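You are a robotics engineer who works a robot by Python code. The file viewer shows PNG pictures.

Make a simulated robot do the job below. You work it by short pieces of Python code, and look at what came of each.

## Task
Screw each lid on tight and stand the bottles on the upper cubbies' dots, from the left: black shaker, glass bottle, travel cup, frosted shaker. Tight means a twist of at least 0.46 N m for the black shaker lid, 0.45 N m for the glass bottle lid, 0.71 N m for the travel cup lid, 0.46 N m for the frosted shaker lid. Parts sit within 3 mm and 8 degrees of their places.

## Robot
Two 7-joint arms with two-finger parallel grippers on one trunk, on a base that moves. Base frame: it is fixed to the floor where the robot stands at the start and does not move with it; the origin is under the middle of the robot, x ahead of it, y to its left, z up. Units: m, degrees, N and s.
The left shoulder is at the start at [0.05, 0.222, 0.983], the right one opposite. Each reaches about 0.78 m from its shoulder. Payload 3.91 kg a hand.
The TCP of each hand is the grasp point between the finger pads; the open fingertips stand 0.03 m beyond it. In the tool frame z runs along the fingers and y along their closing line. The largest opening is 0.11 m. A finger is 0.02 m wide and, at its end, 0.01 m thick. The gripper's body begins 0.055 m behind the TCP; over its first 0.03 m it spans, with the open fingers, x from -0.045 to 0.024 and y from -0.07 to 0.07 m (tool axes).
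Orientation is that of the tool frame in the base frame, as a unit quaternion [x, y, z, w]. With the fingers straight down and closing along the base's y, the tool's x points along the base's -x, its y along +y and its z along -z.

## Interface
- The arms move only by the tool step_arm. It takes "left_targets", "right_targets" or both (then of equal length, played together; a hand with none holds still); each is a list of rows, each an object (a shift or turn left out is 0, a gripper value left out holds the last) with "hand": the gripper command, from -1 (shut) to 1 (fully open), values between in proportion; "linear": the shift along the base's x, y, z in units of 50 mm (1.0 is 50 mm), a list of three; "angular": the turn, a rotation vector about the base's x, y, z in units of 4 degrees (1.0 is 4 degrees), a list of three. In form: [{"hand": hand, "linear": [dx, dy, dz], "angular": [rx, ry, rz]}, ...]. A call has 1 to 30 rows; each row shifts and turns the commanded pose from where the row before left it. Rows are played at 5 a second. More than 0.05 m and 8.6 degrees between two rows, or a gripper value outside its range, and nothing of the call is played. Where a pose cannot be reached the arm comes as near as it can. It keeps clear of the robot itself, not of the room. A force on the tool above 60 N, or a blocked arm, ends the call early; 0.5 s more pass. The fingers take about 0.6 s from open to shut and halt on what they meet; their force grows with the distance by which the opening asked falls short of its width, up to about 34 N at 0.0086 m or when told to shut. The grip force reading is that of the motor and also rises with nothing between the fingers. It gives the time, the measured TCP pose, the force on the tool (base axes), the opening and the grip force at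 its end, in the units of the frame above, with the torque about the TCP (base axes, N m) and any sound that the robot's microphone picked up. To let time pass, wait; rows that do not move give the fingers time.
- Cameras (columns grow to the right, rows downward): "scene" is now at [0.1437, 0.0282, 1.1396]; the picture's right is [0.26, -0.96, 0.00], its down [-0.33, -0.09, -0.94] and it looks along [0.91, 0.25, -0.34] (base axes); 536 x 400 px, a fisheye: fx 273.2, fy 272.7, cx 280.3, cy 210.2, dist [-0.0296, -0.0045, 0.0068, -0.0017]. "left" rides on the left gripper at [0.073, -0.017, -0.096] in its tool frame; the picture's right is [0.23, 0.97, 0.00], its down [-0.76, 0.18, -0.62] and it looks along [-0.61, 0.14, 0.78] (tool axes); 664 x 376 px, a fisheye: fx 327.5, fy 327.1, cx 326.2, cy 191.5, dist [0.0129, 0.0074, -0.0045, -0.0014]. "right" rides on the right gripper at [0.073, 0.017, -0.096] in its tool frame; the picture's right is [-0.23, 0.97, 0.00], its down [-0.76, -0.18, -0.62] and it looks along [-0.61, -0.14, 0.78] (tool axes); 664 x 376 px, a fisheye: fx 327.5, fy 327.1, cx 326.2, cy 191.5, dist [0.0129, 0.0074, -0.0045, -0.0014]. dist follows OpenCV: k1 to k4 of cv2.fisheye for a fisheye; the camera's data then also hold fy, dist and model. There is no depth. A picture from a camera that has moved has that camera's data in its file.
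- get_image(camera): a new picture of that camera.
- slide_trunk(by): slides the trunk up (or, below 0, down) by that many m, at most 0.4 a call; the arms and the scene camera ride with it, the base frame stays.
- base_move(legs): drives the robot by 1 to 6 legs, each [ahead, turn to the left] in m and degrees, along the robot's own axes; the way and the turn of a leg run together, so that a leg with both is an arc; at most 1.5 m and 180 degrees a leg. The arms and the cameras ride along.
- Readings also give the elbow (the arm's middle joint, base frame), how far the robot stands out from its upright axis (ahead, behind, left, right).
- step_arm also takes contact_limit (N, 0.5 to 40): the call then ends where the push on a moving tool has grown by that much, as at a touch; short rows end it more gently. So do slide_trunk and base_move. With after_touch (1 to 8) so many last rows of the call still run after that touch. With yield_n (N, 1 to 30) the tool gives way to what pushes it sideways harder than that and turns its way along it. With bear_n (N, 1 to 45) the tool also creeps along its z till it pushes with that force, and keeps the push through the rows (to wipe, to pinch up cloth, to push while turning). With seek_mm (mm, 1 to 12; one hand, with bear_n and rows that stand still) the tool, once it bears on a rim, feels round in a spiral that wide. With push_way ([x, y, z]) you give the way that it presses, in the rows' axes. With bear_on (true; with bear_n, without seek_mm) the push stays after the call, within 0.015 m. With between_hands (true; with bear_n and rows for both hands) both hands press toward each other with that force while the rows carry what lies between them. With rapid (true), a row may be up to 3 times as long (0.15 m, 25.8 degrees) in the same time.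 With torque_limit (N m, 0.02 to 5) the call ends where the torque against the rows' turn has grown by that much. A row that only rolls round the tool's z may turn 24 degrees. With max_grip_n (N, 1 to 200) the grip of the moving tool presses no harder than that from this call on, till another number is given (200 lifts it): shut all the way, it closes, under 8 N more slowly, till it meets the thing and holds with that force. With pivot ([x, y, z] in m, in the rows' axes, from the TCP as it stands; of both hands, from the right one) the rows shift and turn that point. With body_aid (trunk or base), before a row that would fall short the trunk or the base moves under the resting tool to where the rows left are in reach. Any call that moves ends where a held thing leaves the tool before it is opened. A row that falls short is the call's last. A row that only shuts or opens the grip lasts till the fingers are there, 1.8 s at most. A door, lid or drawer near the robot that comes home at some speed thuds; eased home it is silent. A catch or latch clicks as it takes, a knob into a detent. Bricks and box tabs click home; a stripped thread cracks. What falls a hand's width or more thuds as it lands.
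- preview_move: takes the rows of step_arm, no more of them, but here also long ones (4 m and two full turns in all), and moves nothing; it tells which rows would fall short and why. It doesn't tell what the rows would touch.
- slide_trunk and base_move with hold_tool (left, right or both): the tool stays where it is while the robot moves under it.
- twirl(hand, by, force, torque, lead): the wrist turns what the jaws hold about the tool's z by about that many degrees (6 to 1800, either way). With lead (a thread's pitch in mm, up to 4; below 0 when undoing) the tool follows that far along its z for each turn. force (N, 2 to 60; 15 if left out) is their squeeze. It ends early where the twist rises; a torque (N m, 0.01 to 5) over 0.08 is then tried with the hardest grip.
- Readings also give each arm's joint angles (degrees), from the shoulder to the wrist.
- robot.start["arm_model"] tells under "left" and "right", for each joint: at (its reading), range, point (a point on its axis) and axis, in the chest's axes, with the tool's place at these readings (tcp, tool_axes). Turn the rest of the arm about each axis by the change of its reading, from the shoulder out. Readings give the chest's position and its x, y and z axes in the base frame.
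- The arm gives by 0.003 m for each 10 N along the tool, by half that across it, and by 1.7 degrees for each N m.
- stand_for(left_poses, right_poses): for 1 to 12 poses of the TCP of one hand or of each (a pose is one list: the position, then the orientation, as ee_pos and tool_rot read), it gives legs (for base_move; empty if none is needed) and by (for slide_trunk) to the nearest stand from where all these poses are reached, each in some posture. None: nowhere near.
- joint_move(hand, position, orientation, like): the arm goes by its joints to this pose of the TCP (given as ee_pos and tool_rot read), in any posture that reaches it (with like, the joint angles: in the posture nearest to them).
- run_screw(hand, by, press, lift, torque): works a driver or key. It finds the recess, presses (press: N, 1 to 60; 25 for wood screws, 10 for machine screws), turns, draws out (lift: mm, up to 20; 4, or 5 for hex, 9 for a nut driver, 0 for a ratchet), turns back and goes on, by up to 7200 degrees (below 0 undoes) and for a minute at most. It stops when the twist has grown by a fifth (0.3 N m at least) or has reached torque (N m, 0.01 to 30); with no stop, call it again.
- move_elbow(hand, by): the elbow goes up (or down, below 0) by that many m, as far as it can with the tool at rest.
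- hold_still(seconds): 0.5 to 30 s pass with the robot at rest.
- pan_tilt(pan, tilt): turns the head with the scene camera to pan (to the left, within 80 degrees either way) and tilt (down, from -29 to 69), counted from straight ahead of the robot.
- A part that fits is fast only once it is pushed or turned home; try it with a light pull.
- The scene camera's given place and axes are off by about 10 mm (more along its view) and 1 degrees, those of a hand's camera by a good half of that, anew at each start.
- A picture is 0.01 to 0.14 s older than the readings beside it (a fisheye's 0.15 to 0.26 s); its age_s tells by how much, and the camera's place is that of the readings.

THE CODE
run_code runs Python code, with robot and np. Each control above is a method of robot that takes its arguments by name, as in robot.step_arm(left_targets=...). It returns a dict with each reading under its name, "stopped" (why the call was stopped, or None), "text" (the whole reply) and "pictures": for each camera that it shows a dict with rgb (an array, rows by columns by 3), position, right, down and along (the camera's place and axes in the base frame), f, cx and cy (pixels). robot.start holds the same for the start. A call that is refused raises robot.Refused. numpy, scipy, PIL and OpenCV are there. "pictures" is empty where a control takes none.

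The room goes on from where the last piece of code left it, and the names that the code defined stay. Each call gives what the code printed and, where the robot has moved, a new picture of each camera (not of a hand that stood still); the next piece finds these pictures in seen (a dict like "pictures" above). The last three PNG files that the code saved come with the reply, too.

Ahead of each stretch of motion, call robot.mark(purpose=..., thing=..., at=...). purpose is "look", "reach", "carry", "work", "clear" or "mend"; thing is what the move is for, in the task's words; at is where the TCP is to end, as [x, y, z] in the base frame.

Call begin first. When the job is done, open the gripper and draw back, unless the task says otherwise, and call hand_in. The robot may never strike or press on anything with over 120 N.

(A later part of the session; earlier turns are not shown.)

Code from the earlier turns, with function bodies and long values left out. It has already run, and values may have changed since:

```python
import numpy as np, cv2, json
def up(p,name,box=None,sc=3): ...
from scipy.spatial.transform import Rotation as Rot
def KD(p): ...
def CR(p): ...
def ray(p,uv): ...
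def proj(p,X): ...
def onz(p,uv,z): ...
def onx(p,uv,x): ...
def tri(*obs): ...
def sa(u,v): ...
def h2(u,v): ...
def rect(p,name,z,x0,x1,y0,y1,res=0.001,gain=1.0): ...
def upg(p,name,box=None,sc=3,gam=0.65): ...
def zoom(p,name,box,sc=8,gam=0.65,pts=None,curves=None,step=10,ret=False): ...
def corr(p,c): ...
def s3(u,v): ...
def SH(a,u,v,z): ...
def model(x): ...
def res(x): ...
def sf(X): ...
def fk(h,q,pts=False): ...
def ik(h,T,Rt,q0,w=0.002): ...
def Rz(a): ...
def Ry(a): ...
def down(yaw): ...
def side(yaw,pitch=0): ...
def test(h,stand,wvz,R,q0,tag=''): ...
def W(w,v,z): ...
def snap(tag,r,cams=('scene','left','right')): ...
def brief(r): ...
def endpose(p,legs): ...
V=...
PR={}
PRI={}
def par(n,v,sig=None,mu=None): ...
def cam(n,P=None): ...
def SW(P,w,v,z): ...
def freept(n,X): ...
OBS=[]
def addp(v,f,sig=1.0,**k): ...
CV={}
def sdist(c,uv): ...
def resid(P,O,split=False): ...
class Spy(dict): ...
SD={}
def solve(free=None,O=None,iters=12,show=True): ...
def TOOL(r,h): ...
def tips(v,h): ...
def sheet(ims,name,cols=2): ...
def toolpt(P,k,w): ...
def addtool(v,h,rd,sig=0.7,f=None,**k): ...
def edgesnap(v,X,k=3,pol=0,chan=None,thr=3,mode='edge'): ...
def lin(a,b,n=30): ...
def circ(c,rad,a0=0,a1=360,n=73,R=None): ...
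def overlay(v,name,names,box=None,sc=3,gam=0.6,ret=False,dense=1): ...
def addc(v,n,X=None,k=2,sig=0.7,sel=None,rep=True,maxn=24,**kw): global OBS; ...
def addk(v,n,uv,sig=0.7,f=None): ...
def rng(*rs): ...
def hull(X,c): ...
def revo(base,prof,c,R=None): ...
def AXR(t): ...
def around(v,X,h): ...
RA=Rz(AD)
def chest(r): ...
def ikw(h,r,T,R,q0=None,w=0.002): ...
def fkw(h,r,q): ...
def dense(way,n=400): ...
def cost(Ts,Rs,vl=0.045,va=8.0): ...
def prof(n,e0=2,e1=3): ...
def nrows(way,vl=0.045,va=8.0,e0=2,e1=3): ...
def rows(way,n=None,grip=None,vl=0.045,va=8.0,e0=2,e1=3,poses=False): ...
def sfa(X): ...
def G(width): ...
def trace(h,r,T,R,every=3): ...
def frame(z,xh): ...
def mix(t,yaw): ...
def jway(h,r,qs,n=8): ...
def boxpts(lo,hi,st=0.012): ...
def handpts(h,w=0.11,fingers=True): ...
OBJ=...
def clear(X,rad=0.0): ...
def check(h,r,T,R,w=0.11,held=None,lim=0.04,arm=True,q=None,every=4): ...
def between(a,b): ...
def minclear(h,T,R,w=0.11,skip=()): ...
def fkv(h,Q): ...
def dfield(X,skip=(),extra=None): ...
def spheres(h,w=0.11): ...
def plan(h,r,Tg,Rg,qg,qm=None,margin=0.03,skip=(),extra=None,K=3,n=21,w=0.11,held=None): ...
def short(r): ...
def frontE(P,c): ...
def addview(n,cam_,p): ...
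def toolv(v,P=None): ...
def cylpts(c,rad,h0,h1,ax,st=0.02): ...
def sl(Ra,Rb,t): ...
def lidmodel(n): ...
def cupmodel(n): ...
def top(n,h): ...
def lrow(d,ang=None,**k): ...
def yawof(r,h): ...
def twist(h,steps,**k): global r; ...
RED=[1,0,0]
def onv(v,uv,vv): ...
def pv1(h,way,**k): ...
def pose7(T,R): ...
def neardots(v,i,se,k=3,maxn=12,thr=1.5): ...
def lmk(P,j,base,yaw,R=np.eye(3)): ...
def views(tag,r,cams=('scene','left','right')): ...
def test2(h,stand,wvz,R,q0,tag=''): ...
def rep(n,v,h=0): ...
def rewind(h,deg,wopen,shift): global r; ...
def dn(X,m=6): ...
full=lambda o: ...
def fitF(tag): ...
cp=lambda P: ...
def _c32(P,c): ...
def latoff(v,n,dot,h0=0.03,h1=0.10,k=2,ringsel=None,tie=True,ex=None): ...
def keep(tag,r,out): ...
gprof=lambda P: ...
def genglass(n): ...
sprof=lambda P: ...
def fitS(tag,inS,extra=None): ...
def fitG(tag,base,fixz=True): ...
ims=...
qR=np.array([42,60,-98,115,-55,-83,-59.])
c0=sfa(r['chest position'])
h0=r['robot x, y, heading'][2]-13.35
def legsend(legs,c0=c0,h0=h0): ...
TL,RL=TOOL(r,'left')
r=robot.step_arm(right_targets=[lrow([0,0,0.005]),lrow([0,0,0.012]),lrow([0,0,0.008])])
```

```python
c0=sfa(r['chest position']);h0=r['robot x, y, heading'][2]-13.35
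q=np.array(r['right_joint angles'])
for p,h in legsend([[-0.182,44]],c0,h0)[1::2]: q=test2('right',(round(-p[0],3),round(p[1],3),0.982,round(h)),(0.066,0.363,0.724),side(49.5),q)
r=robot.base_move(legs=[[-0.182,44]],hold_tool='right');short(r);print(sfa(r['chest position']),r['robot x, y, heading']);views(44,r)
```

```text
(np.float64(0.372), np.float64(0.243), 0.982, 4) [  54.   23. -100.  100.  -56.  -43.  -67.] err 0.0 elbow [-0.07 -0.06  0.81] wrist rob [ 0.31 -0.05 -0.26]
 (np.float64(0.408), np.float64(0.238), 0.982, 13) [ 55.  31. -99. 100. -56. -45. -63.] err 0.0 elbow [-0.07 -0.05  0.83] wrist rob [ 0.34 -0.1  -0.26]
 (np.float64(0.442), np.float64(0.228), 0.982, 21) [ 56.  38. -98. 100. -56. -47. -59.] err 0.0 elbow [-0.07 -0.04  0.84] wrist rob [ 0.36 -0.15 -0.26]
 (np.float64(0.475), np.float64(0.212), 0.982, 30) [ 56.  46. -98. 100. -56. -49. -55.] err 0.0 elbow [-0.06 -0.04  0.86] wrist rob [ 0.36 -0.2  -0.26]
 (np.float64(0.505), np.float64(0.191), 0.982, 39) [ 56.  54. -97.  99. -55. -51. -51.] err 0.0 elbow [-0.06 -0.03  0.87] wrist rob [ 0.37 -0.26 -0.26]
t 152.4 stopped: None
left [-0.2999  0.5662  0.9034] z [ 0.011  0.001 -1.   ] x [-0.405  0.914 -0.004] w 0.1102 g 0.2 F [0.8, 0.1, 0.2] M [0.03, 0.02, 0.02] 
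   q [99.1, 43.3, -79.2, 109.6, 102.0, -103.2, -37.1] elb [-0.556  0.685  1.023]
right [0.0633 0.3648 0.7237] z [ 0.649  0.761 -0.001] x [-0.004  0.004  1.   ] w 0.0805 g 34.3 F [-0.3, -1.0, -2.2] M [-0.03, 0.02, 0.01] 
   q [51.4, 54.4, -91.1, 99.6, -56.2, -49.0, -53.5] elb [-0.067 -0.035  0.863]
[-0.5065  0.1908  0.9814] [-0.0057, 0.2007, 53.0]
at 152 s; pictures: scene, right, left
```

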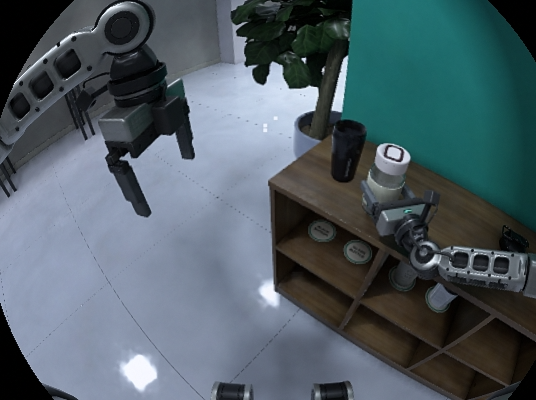

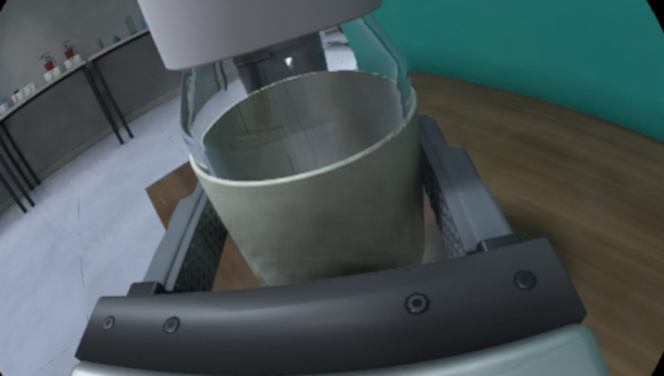

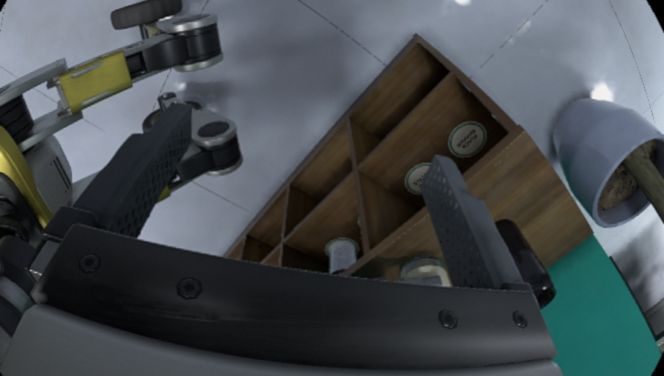

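```python
OBJ.pop('glass')
inG=np.array([-0.0644,-0.0003,0.010]);heldG=cylpts(inG,0.0415,0,0.157,[1,0,0])
T0,R0=TOOL(r,'right')
way=[(T0,R0),(W(-0.01,0.382,0.722),RA@side(30)),(W(-0.072,0.396,0.708),RA@side(12))]
rw,T,R=rows(way,poses=True);print(len(rw))
check('right',r,T,R,0.0805,heldG,lim=0.06,every=2)
print(robot.preview_move(right_targets=rw)['text'])
overlay('S44','a.png',['back','leftE','under','ring1','ring2','blackr','ring3'],box=(250,100,480,330),sc=4)
```

```text
8
0 [0.063 0.365 0.724] [ 51.  54. -91. 100. -56. -49. -54.] e0 elb [-0.07 -0.03  0.86]
2 [0.037 0.371 0.723] [ 48.  50. -89. 104. -49. -60. -64.] e0 elb [-0.07 -0.02  0.84]
4 [-0.013  0.383  0.722] [ 42.  38. -85. 106. -46. -82. -77.] e0 elb [-0.09  0.03  0.8 ]
6 [-0.055  0.392  0.713] [ 37.  25. -82. 101. -49. -98. -84.] e0 elb [-0.13  0.07  0.76]
8 [-0.072  0.396  0.708] [  35.   20.  -81.   98.  -52. -103.  -85.] e0 elb [-0.15  0.09  0.75]
right {('hand', 'top'): (0.042, 3), ('held', 'top'): (0.014, 6), ('held', 'div1'): (0.049, 0)}
every row is in reach
at 152 s; pictures: scene, a.png
```

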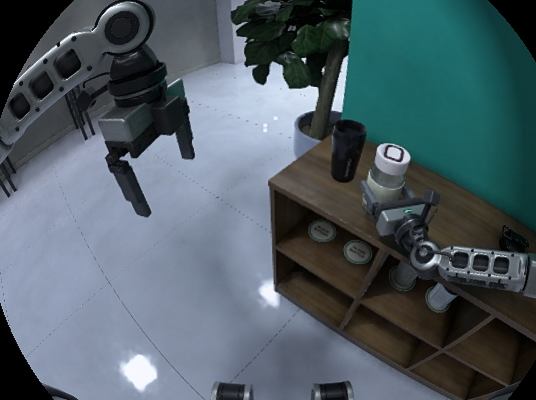

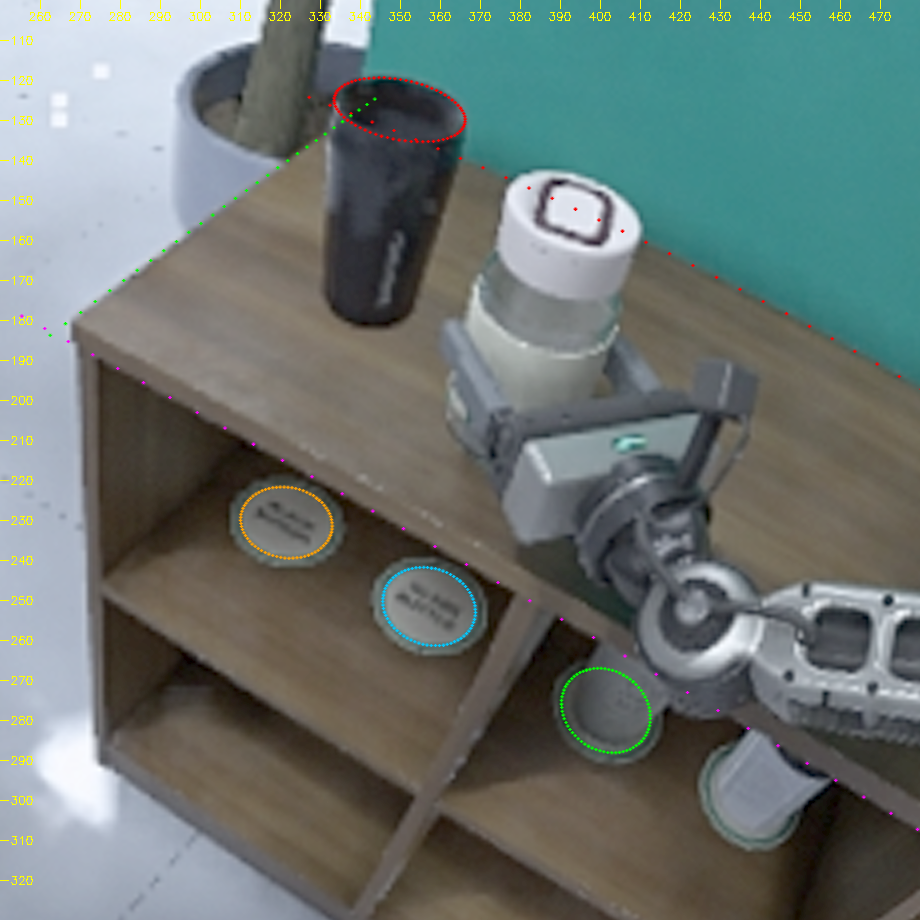

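```python
r=robot.step_arm(right_targets=rw);short(r);print(r['trunk travel left (down, up)'])
by=max(-0.218,r['trunk travel left (down, up)'][0]+0.003)
if sfa(r['right_ee_pos'])[0]<-0.066 and sfa(r['right_elbow'])[0]<-0.09:
    r=robot.slide_trunk(by=by);short(r);print(sfa(r['chest position']),r['trunk travel left (down, up)'])
views(45,r)
```

```text
t 154.5 stopped: None
left [-0.3     0.5661  0.9035] z [ 0.011  0.001 -1.   ] x [-0.405  0.914 -0.004] w 0.1102 g 0.1 F [-0.2, -0.8, 1.4] M [0.02, 0.01, -0.02] 
   q [99.1, 43.3, -79.2, 109.7, 102.0, -103.1, -37.1] elb [-0.556  0.685  1.023]
right [-0.0722  0.3937  0.7072] z [0.978 0.21  0.   ] x [-0.  0.  1.] w 0.0805 g 34.5 F [0.5, -0.1, -3.2] M [-0.01, 0.0, -0.01] 
   q [37.2, 20.2, -84.4, 97.7, -49.0, -105.2, -83.3] elb [-0.138  0.099  0.754]
  >> right joints allow a turn about the tool's z of: [270.0, -100.0]
[-0.223, 0.259]
t 157.7 stopped: None
left [-0.3005  0.5666  0.6864] z [ 0.011  0.001 -1.   ] x [-0.405  0.914 -0.004] w 0.1102 g 0.1 F [0.3, 0.1, -0.9] M [0.01, -0.01, 0.01] 
   q [99.2, 43.3, -79.3, 109.5, 102.0, -103.1, -37.1] elb [-0.557  0.686  0.804]
right [-0.0712  0.394   0.489 ] z [0.978 0.21  0.   ] x [-0.  0.  1.] w 0.0805 g 33.6 F [-0.1, -0.4, -3.0] M [-0.01, 0.02, -0.01] 
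   q [36.6, 20.3, -83.6, 97.6, -49.6, -104.5, -83.6] elb [-0.14   0.096  0.53 ]
[-0.506   0.1908  0.7631] [-0.005, 0.477]
at 158 s; pictures: scene, right, left
```

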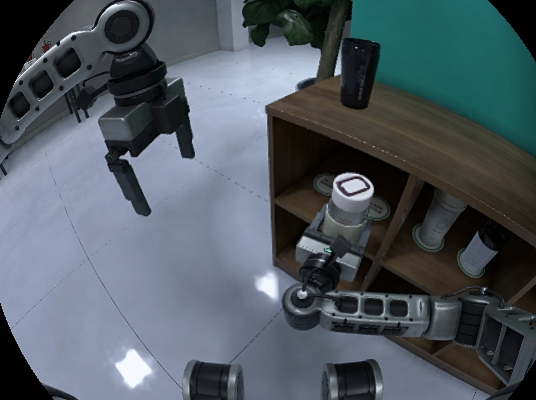

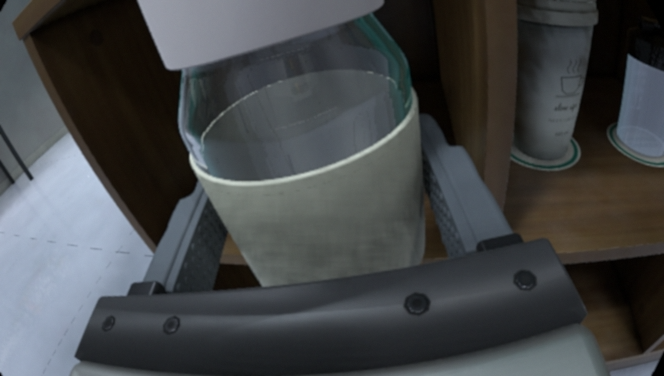

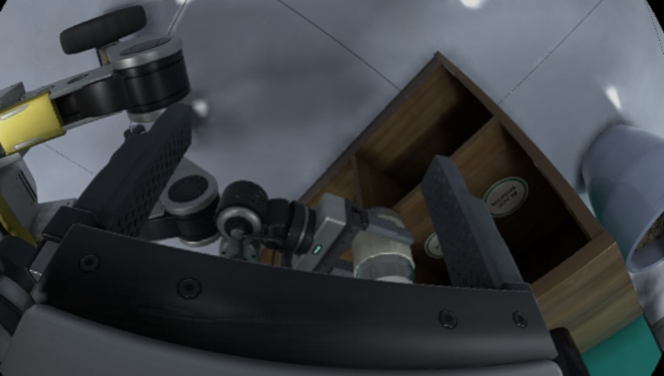

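```python
print(PR['dot1'],PR['dot2'],SD.get('dot1'),SD.get('dot2'))
def ringobs(v,i,sel=None,k=1.5,near=False):
    if near: neardots(v,i,sel,k=2,thr=1.5,maxn=16);return
    return addc(v,'ring'+i,k=k,pol=1,chan=RED,maxn=16,sel=sel,thr=2)
ims=[]
for v,box in(('S44',(300,210,460,320)),('S45',(300,160,510,290)),('L44',(395,105,500,200)),('L45',(410,165,545,270)),('L33',(110,35,210,135)),('L29',(50,70,150,150)),('R45',(490,100,664,200)),('S33',(225,200,400,270))):
    ims.append(overlay(v,'x',['ringN1','ringN2','ringN3','ringN4'],box=box,sc=min(900/(box[2]-box[0]),520/(box[3]-box[1])),ret=True,gam=0.55))
sheet(ims,'a.png',2)
```

```text
[0.558  0.6966] [0.5923 0.551 ] [0.0006 0.0007] [0.0005 0.0005]
at 158 s; pictures: none, as the robot has not moved
```

View /workdir/runs/start0/a.png

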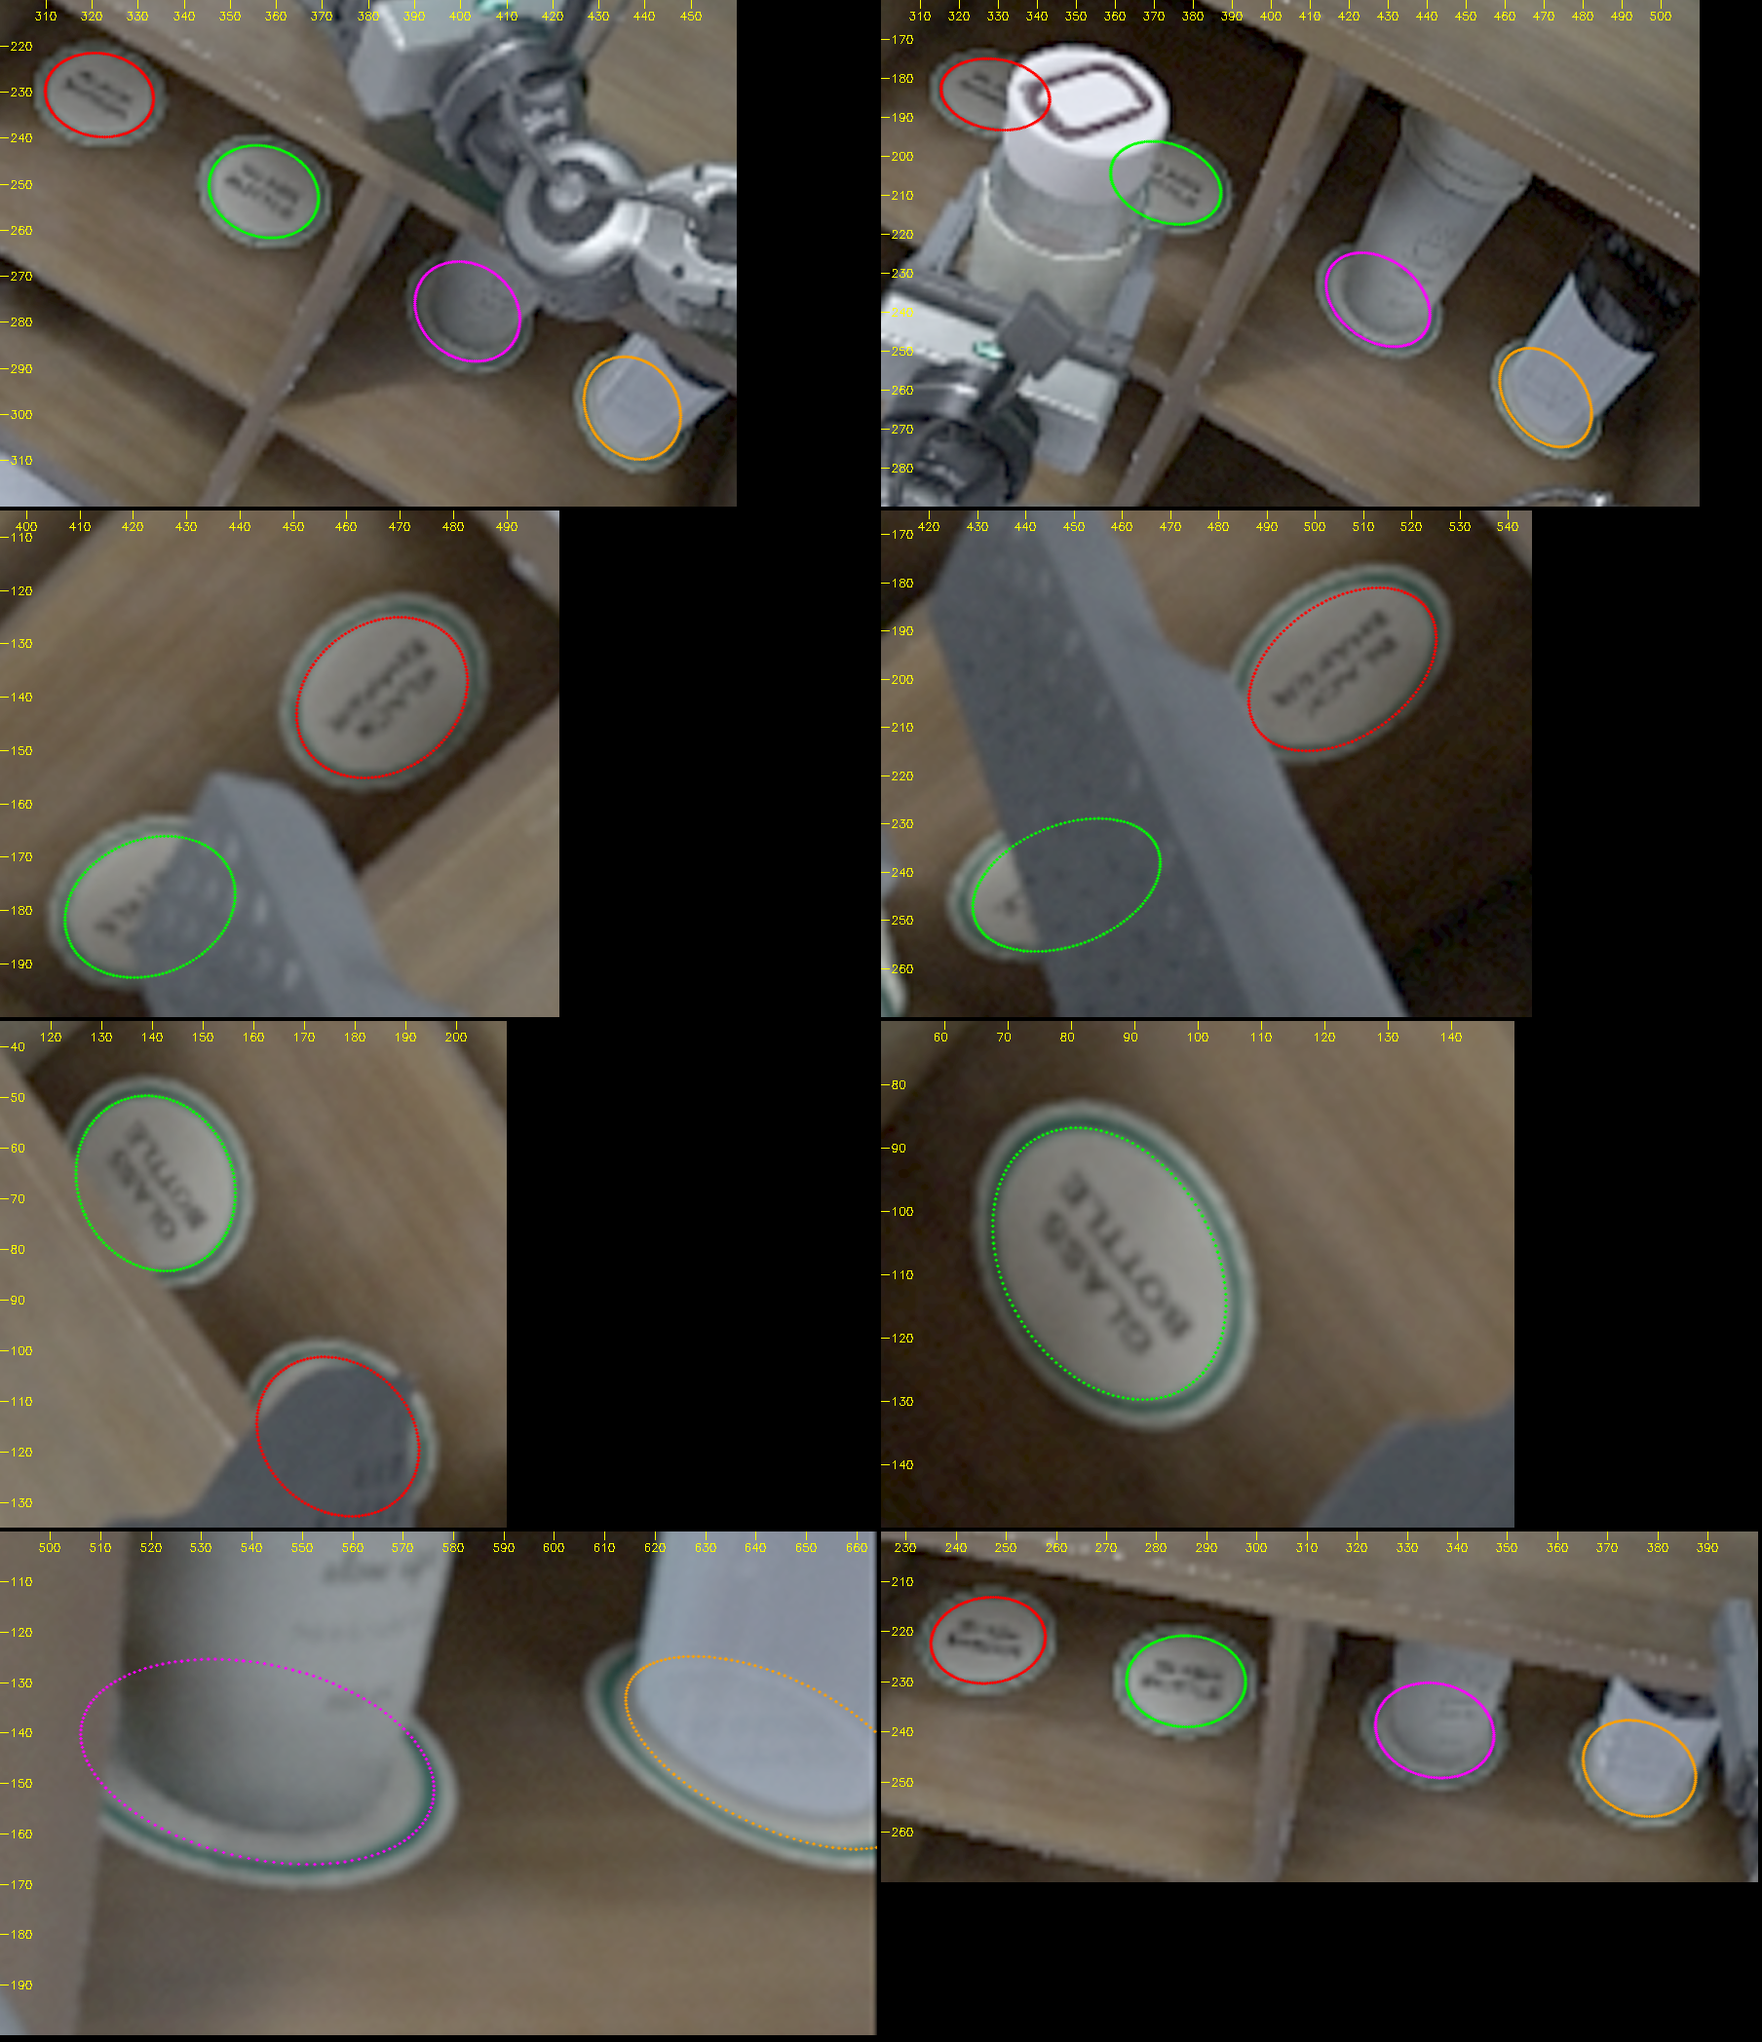

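```python
for v in('S28','S33','S44'):
    for i in'12': ringobs(v,i)
ringobs('S44','3',lambda x,y:(y>275));ringobs('S44','4',lambda x,y:(y>298)&(x<445));ringobs('S33','3',lambda x,y:y>239);ringobs('S33','4',lambda x,y:y>246)
ringobs('S45','1',lambda x,y:x<329);ringobs('S45','2',lambda x,y:x>374);ringobs('S45','3',lambda x,y:y>232+(x-415)*0.4);ringobs('S45','4',lambda x,y:y>254+(x-460)*0.7)
ringobs('L44','1');ringobs('L44','2',lambda x,y:x<418);ringobs('L45','1',lambda x,y:x>494);ringobs('L33','2',lambda x,y:y<60+(x-125)*1.2);ringobs('L29','2');ringobs('L29','3',lambda x,y:(y<32)&(x>24))
ringobs('R45','3',lambda x,y:(y>146)&(x>514),near=True);ringobs('R45','4',lambda x,y:(y>135+(x-612)*0.5),near=True)
vs=['v_'+v for v in('S28','S29','S33','S44','S45','L44','L45','L33','L29','R45','S16')]
solve(['dot1','dot2']+vs,show=['dot1','dot2','v_S45','v_R45','v_L45'])
for i in'1234':print(sfa(np.r_[PR['dot'+i],0]).round(4))
latoff('R45','cup16','3',0.02,0.09,ex=lambda x,y:x>519,ringsel=lambda x,y:x>514)
Tv,Rv=toolv('R45');fitG(45,np.r_[Tv+Rv@inG,0,0],False)
print(addc('S45','G45u',k=2,mode='bright',thr=1.5,maxn=16,sel=lambda x,y:(y>215)))
solve(['G45'],show=['G45']);rep('G45','R45',0.1475);print('toolv-read',(Tv-TOOL(r,'right')[0]).round(4))
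for t in(42,43):
    Tv,Rv=toolv('R%d'%t);n=fitG(t,np.r_[Tv+Rv@inG,0,0],False);solve([n],show=[]);rep(n,'R%d'%t,0.1475)
```

```text
dot1 [0.558  0.6967] +- [0.2 0.2]
dot2 [0.5923 0.5511] +- [0.2 0.2]
v_S45 [ 0.0002 -0.0013  0.0004 -0.0001  0.0001  0.0002] +- [0.9 0.8 1.2 0.6 0.6 0.6]
v_L45 [-0.0019  0.0016  0.0012  0.0002  0.0004 -0.0001] +- [1.2 1.1 1.6 0.6 0.5 0.6]
v_R45 [-0.0001  0.0037  0.0008  0.0008  0.0001 -0.0007] +- [1.4 1.1 1.1 0.5 0.4 0.5]
rms 0.42 882
[0.1552 0.5488 0.    ]
[0.1549 0.3993 0.    ]
[0.1547 0.2197 0.    ]
[0.155  0.0698 0.    ]
24 30
16
G45 [0.3815 0.499  0.4252 0.0023 0.0025] +- [0.2 0.1 0.1 1.5 1.5]
rms 0.72 70
G45 base [-0.0622  0.3973  0.4252] top [-0.0619  0.3969  0.5727] tilt deg [ 0.1 -0.2] in tool [-0.0644 -0.0004  0.0098] [1.    0.004 0.002]
toolv-read [-0.0008  0.0008  0.0006]
24 30
rms 0.9 54
G42 base [0.0736 0.3713 0.6348] top [0.0738 0.3709 0.7823] tilt deg [ 0.  -0.1] in tool [-0.0642 -0.0007  0.0102] [ 1.     0.008 -0.003]
24 30
rms 0.84 54
G43 base [0.0733 0.3721 0.6613] top [0.0735 0.3717 0.8088] tilt deg [ 0.1 -0.1] in tool [-0.0641 -0.0006  0.0102] [ 1.     0.007 -0.004]
at 158 s; pictures: none, as the robot has not moved
```

```python
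inG=np.array([-0.0643,-0.0005,0.010])
Rg=RA@Rot.from_rotvec([-0.004,0,0]).as_matrix()@side(-1);print(RA.T@Rg@[1,0.005,0])
Tg=np.r_[PR['dot2'],0.3578+0.008]-Rg@inG;print(sfa(Tg))
T0,R0=TOOL(r,'right')
way=[(T0,R0),(W(0.0,0.402,0.462),RA@side(4)),(W(0.075,0.402,0.441),RA@side(-0.5)),(Tg,Rg)]
rw,T,R=rows(way,poses=True,vl=0.035);print(len(rw))
a=check('right',r,T,R,0.0805,heldG,every=2);print([round(float(clear(x)['div1']),3) for x in a])
print(robot.preview_move(right_targets=rw)['text'])
```

```text
[-0.0001 -0.001   1.    ]
[0.1449 0.3992 0.4301]
9
0 [-0.071  0.394  0.489] [  37.   20.  -84.   98.  -50. -105.  -84.] e0 elb [-0.14  0.09  0.53]
2 [-0.039  0.399  0.476] [  39.   19.  -83.   90.  -46. -103.  -80.] e0 elb [-0.14  0.1   0.54]
4 [0.026 0.402 0.454] [ 43.  17. -82.  75. -40. -98. -73.] e0 elb [-0.13  0.12  0.55]
6 [0.093 0.402 0.437] [ 47.  14. -82.  58. -36. -88. -66.] e0 elb [-0.12  0.15  0.57]
8 [0.136 0.4   0.431] [ 50.  12. -83.  46. -34. -80. -62.] e0 elb [-0.12  0.16  0.57]
9 [0.145 0.399 0.43 ] [ 50.  11. -83.  43. -34. -78. -61.] e0 elb [-0.12  0.17  0.58]
right {('hand', 'floor'): (0.025, 9), ('hand', 'div1'): (0.012, 9), ('held', 'top'): (0.039, 0), ('held', 'floor'): (0.005, 9), ('arm', 'floor'): (0.038, 9), ('arm', 'div1'): (0.025, 9)}
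[0.045, 0.04, 0.035, 0.03, 0.028, 0.014, 0.014, 0.013, 0.012, 0.012]
every row is in reach
at 158 s; pictures: scene
```

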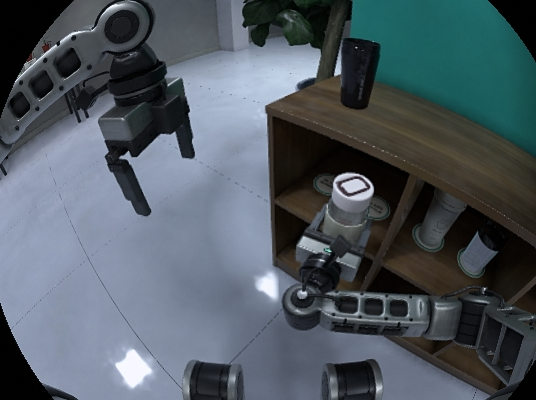

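```python
r=robot.step_arm(right_targets=rw);short(r);views(46,r)
Tv,Rv=toolv('R46');fitG(46,np.r_[Tv+Rv@inG,0,0],False)
a=overlay('R46','a.png',['G46','G46u','ringN2','dotN2','dotN1'],box=(20,40,500,330),sc=2.5,ret=True,gam=0.5)
b=overlay('S46','a.png',['G46','G46u','ring2','ring1'],box=(300,140,440,260),sc=6.5,ret=True,gam=0.5)
c_=overlay('L46','a.png',['G46','G46u','ringN2','ringN1'],box=(380,160,550,300),sc=5.5,ret=True,gam=0.5)
sheet([a,b,c_],'a.png')
```

```text
t 160.0 stopped: None
left [-0.3004  0.5673  0.6859] z [ 0.011  0.001 -1.   ] x [-0.405  0.914 -0.004] w 0.1102 g 0.0 F [-0.3, 0.2, -0.7] M [0.0, 0.01, 0.0] 
   q [99.2, 43.3, -79.3, 109.5, 102.0, -103.1, -37.1] elb [-0.557  0.686  0.804]
right [0.142  0.3985 0.429 ] z [ 1.    -0.018  0.003] x [-0.002  0.003  1.   ] w 0.0805 g 34.1 F [-0.2, -0.6, -4.0] M [-0.01, 0.02, 0.0] 
   q [45.8, 9.8, -70.4, 41.8, -45.2, -75.0, -63.9] elb [-0.139  0.164  0.56 ]
  >> right joints allow a turn about the tool's z of: [220.0, -120.0]
24 30
at 160 s; pictures: scene, right
```

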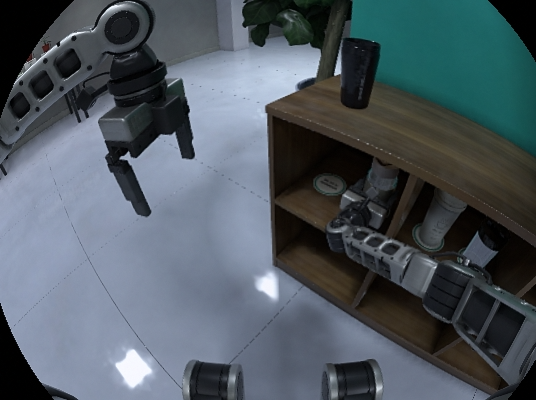

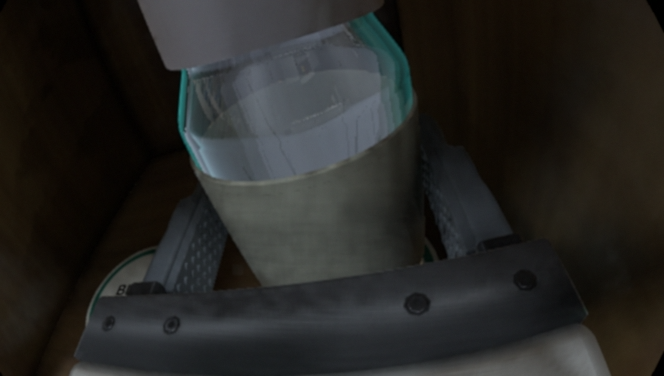

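View /workdir/runs/start0/a.png

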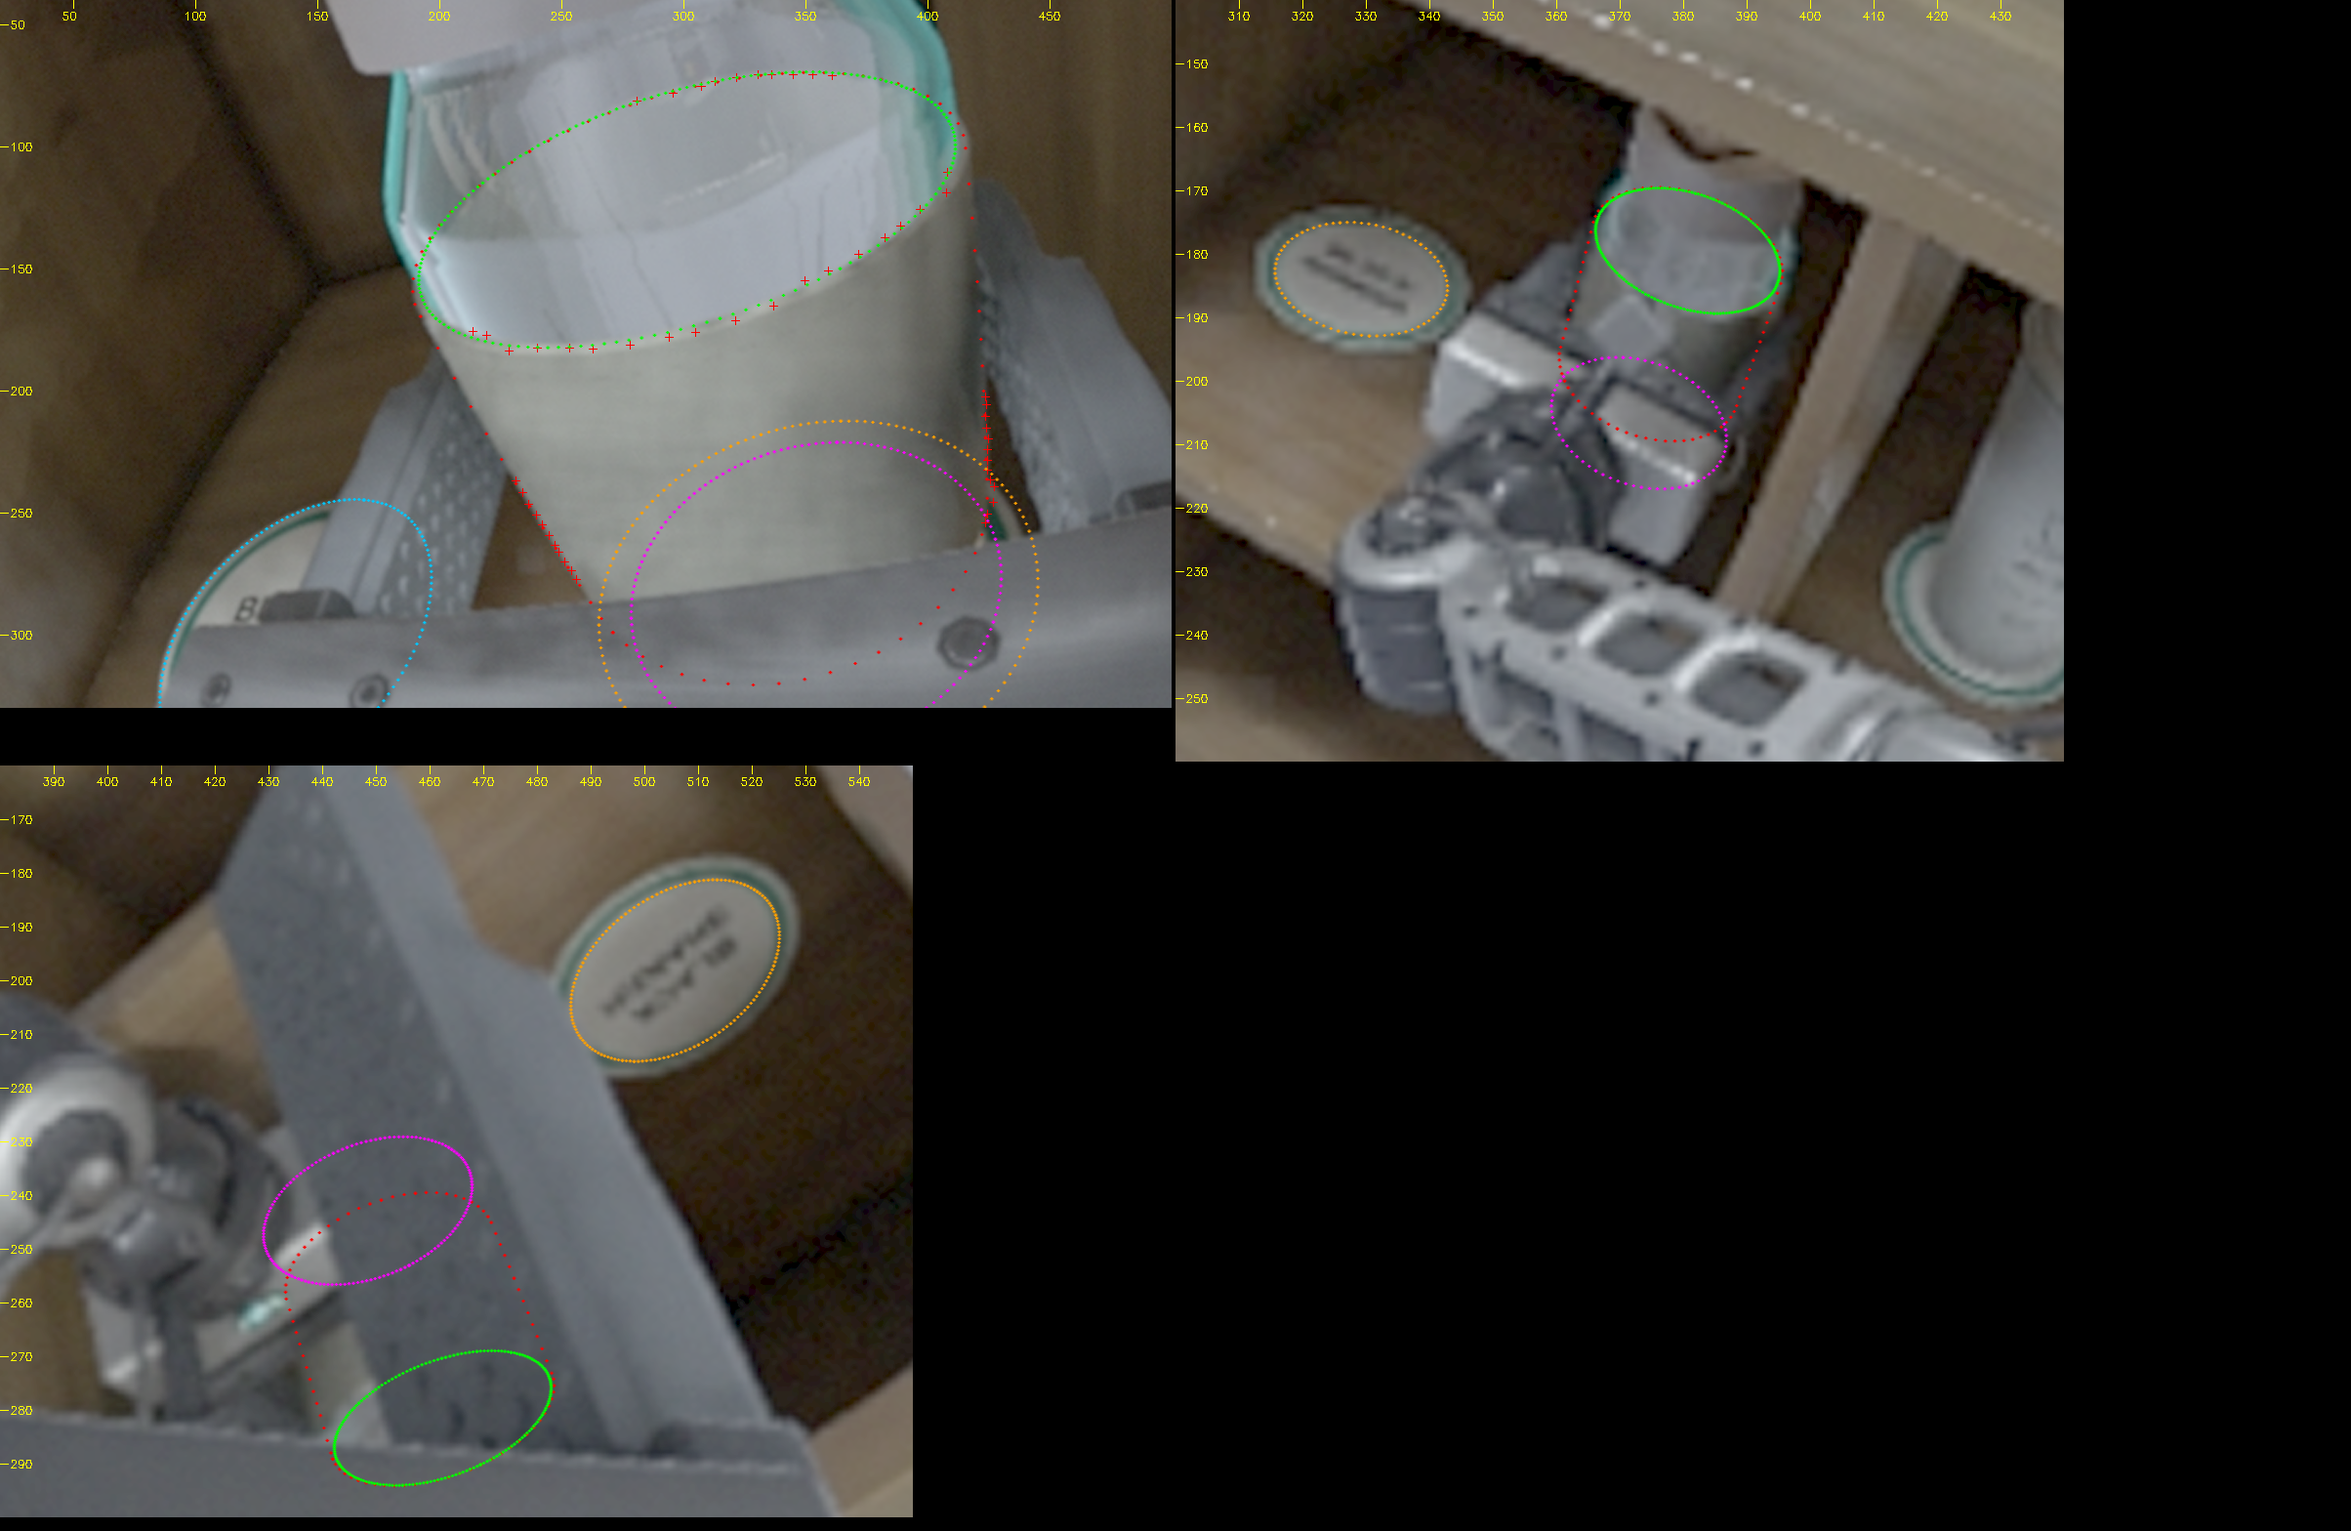

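```python
def tieG(tag,z=None):
    v,n='R%d'%tag,'G%d'%tag
    neardots(v,'1',lambda x,y:(x<150)&(y<292)&(x>95),k=3,thr=1.2,maxn=14);neardots(v,'2',lambda x,y:(x>425)&(y>243)&(y<257),k=2.5,thr=1,maxn=6)
    solve(['v_'+v],show=['v_'+v]);Tv,Rv=toolv(v);b=Tv+Rv@inG
    print('hand-held estimate off',(RA.T@(b-np.r_[PR['dot2'],0.3578])).round(4),'axis',(RA.T@Rv@[1,.005,0]).round(4))
    for i,s in(('1',None),('3',lambda x,y:y>232+(x-415)*0.4)): ringobs('S%d'%tag,i,s)
    fitG(tag,np.r_[b,0,0],False);PRI[n]=(PRI[n][0],np.array([.001,.001,.001,.005,.005]))
    addc('S%d'%tag,n,X=dn(CV[n](PR,cam('S%d'%tag)),4),k=1.5,maxn=10,sel=lambda x,y:((x>390)&(y>186)&(y<198))|((x<368)&(y>178)&(y<186)))
    solve([n,'v_'+v,'v_S%d'%tag],show=[n]);print('fit off',(RA.T@(PR[n][:3]-np.r_[PR['dot2'],0.3578])).round(4));rep(n,v,0.1475)
tieG(46)
overlay('R46','a.png',['G46','ringN2','dotN2','dotN1','ringN1'],box=(70,215,460,320),sc=5,gam=0.45)
```

```text
v_R46 [-0.0009  0.0014 -0.0025 -0.0005 -0.0003  0.0001] +- [1.  1.4 1.  0.2 0.1 0.2]
rms 1.36 83
hand-held estimate off [-0.0015  0.0021  0.0065] axis [-0.0012 -0.0017  1.    ]
24 30
G46 [ 0.5904  0.5514  0.3639 -0.0087 -0.0006] +- [0.4 0.4 0.3 2.1 2.2]
rms 0.97 125
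fit off [-0.0017  0.0007  0.0061]
G46 base [0.1532 0.4    0.3639] top [0.1534 0.4012 0.5114] tilt deg [0.1 0.5] in tool [-0.0645  0.0001  0.0099] [ 1.    -0.008  0.003]
at 160 s; pictures: a.png
```

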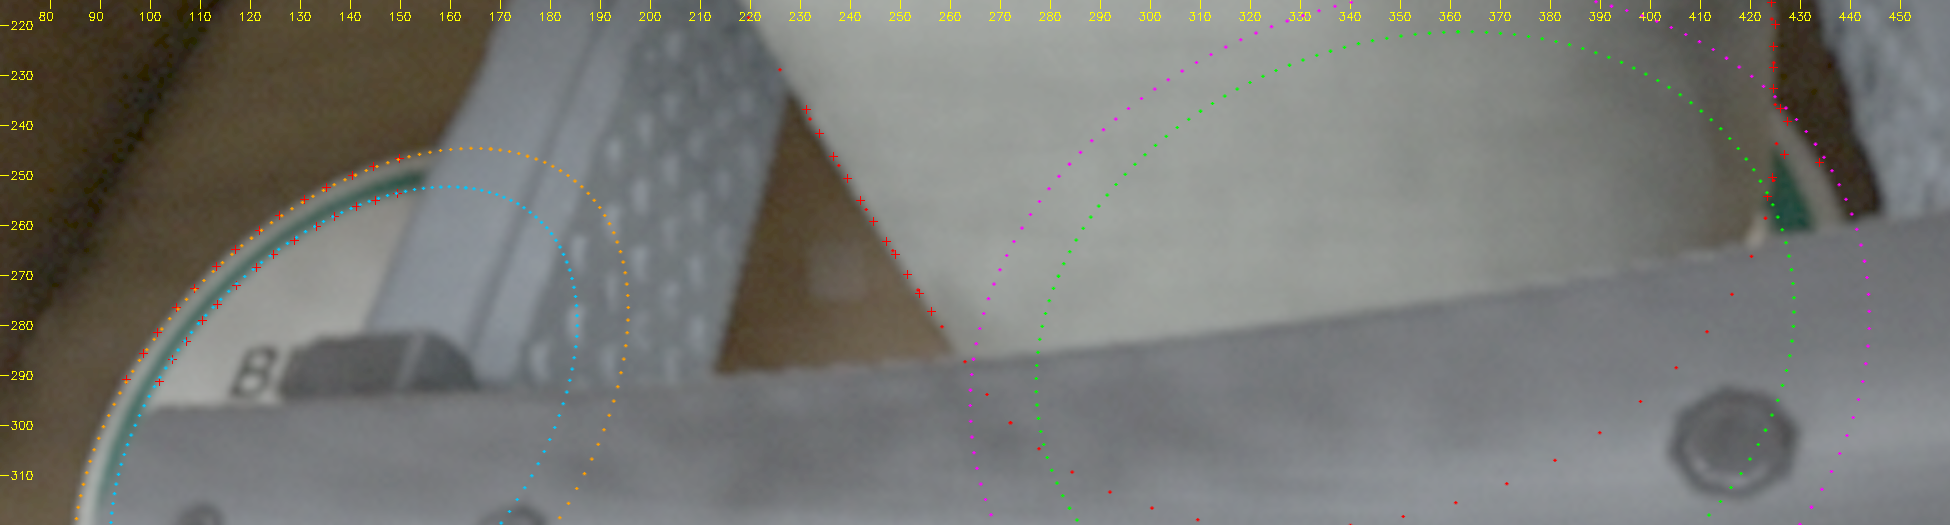

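```python
def tieG(tag):
    v,n='R%d'%tag,'G%d'%tag
    OBS[:]=[o for o in OBS if o[0]!=v];PR['v_'+v]=np.zeros(6)
    for it in range(2):
        neardots(v,'1',lambda x,y:(x<150)&(y<292)&(x>95),k=3,thr=1.2,maxn=12);neardots(v,'2',lambda x,y:(x>423)&(y>(250))&(y<258),k=3.5,thr=0.6,maxn=5)
        solve(['v_'+v],show=['v_'+v] if it else [])
    print([(o[2],o[3].round(1).tolist()) for o in OBS if o[0]==v and o[2][-1]=='2'])
    Tv,Rv=toolv(v);b=Tv+Rv@inG
    print('hand-held estimate off',(RA.T@(b-np.r_[PR['dot2'],0.3578])).round(4),'axis',(RA.T@Rv@[1,.005,0]).round(4))
    PR[n]=np.r_[b,0,0];genglass(n)
tieG(46)
overlay('R46','a.png',['G46','ringN2','dotN2','dotN1','ringN1'],box=(70,215,460,320),sc=5,gam=0.45)
```

```text
rms 1.03 33
v_R46 [ 0.0001  0.0014 -0.0007  0.0011 -0.0005 -0.0007] +- [1.5 1.5 1.7 0.4 0.4 0.4]
rms 1.02 33
[('ringN2', [[423.2, 257.4], [424.4, 253.2], [424.3, 252.0], [424.1, 250.9]]), ('dotN2', [[437.8, 257.2], [436.8, 254.9], [436.4, 253.7], [435.9, 252.5], [434.9, 250.2]])]
hand-held estimate off [-0.0019  0.0005  0.0069] axis [-0.002 -0.003  1.   ]
at 160 s; pictures: a.png
```

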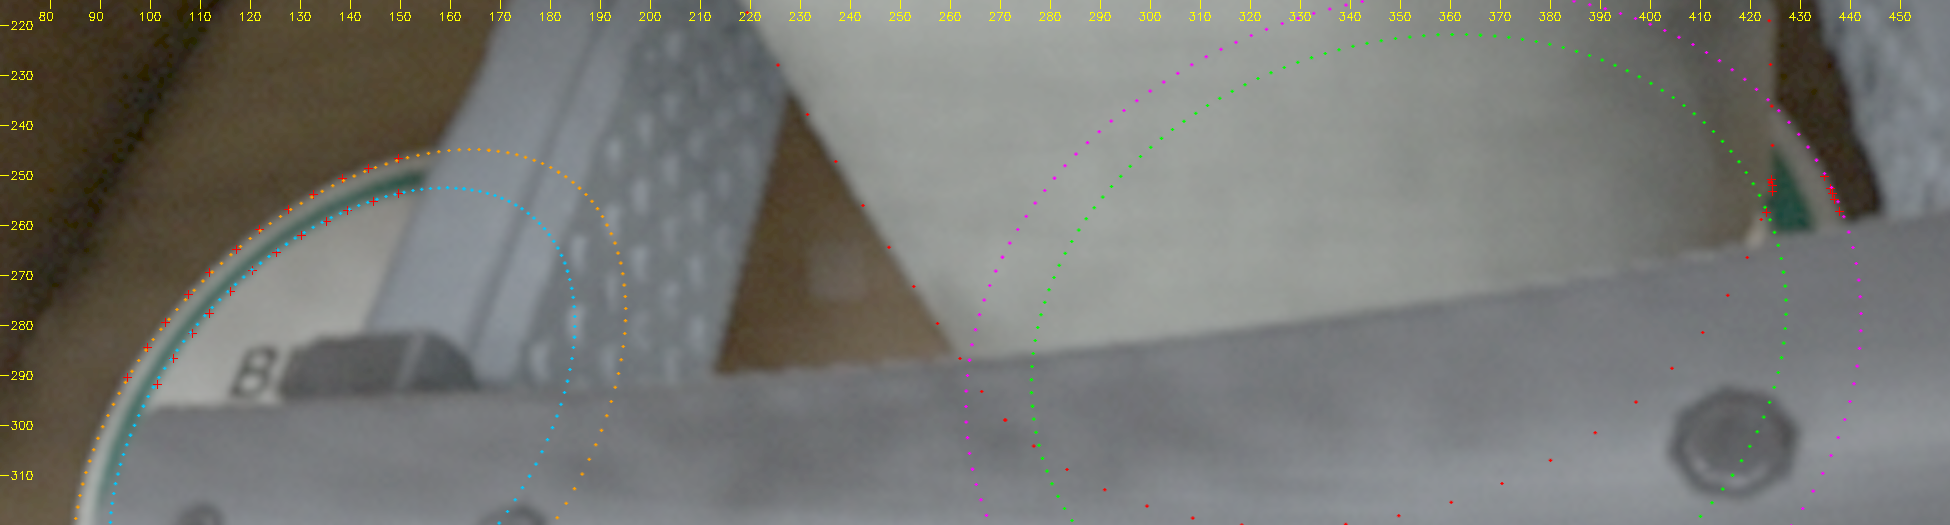

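```python
rw=[lrow(RA@[0.0015,-0.0002,-0.0025]),lrow([0,0,-0.0025])]+[lrow([0,0,-0.0012])]*6
r=robot.step_arm(right_targets=rw,contact_limit=3.5);short(r);views(47,r);tieG(47)
overlay('R47','a.png',['G47','ringN2','dotN2','dotN1','ringN1'],box=(70,215,460,320),sc=5,gam=0.45)
```

```text
t 162.1 stopped: stopped in row 8 (right hand): the force on the tool changed by as much as was asked; the commanded pose now lies on the row's line, as far along as the tool got
left [-0.3005  0.5673  0.6859] z [ 0.011  0.001 -1.   ] x [-0.405  0.914 -0.004] w 0.1102 g 0.0 F [-0.5, 0.6, 0.6] M [0.01, 0.0, 0.0] 
   q [99.2, 43.3, -79.3, 109.5, 102.0, -103.1, -37.1] elb [-0.557  0.686  0.804]
right [0.1451 0.4006 0.42  ] z [ 1.    -0.017  0.002] x [-0.002  0.005  1.   ] w 0.0805 g 34.0 F [-0.3, -0.1, 0.9] M [-0.11, 0.06, 0.02] 
   q [46.1, 8.2, -70.6, 37.8, -45.7, -73.5, -62.0] elb [-0.143  0.175  0.562]
  >> right joints allow a turn about the tool's z of: [230.0, -120.0]
  >> stopped in row 8 (right hand): the force on the tool changed by as much as was asked; the commanded pose now lies on the row's line, as far along as the tool got
rms 0.58 34
v_R47 [-0.0018  0.0002 -0.0009  0.0008  0.0003 -0.0013] +- [1.5 1.5 1.6 0.3 0.4 0.4]
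rms 0.57 34
[('ringN2', [[425.3, 257.7], [424.8, 255.5], [424.5, 254.4], [424.1, 253.4], [423.7, 251.1]]), ('dotN2', [[440.2, 257.1], [439.9, 255.8], [439.6, 254.5], [438.7, 252.0], [438.2, 250.8]])]
hand-held estimate off [ 0.0013  0.0002 -0.0007] axis [-0.0007  0.0011  1.    ]
at 162 s; pictures: scene, right, a.png
```

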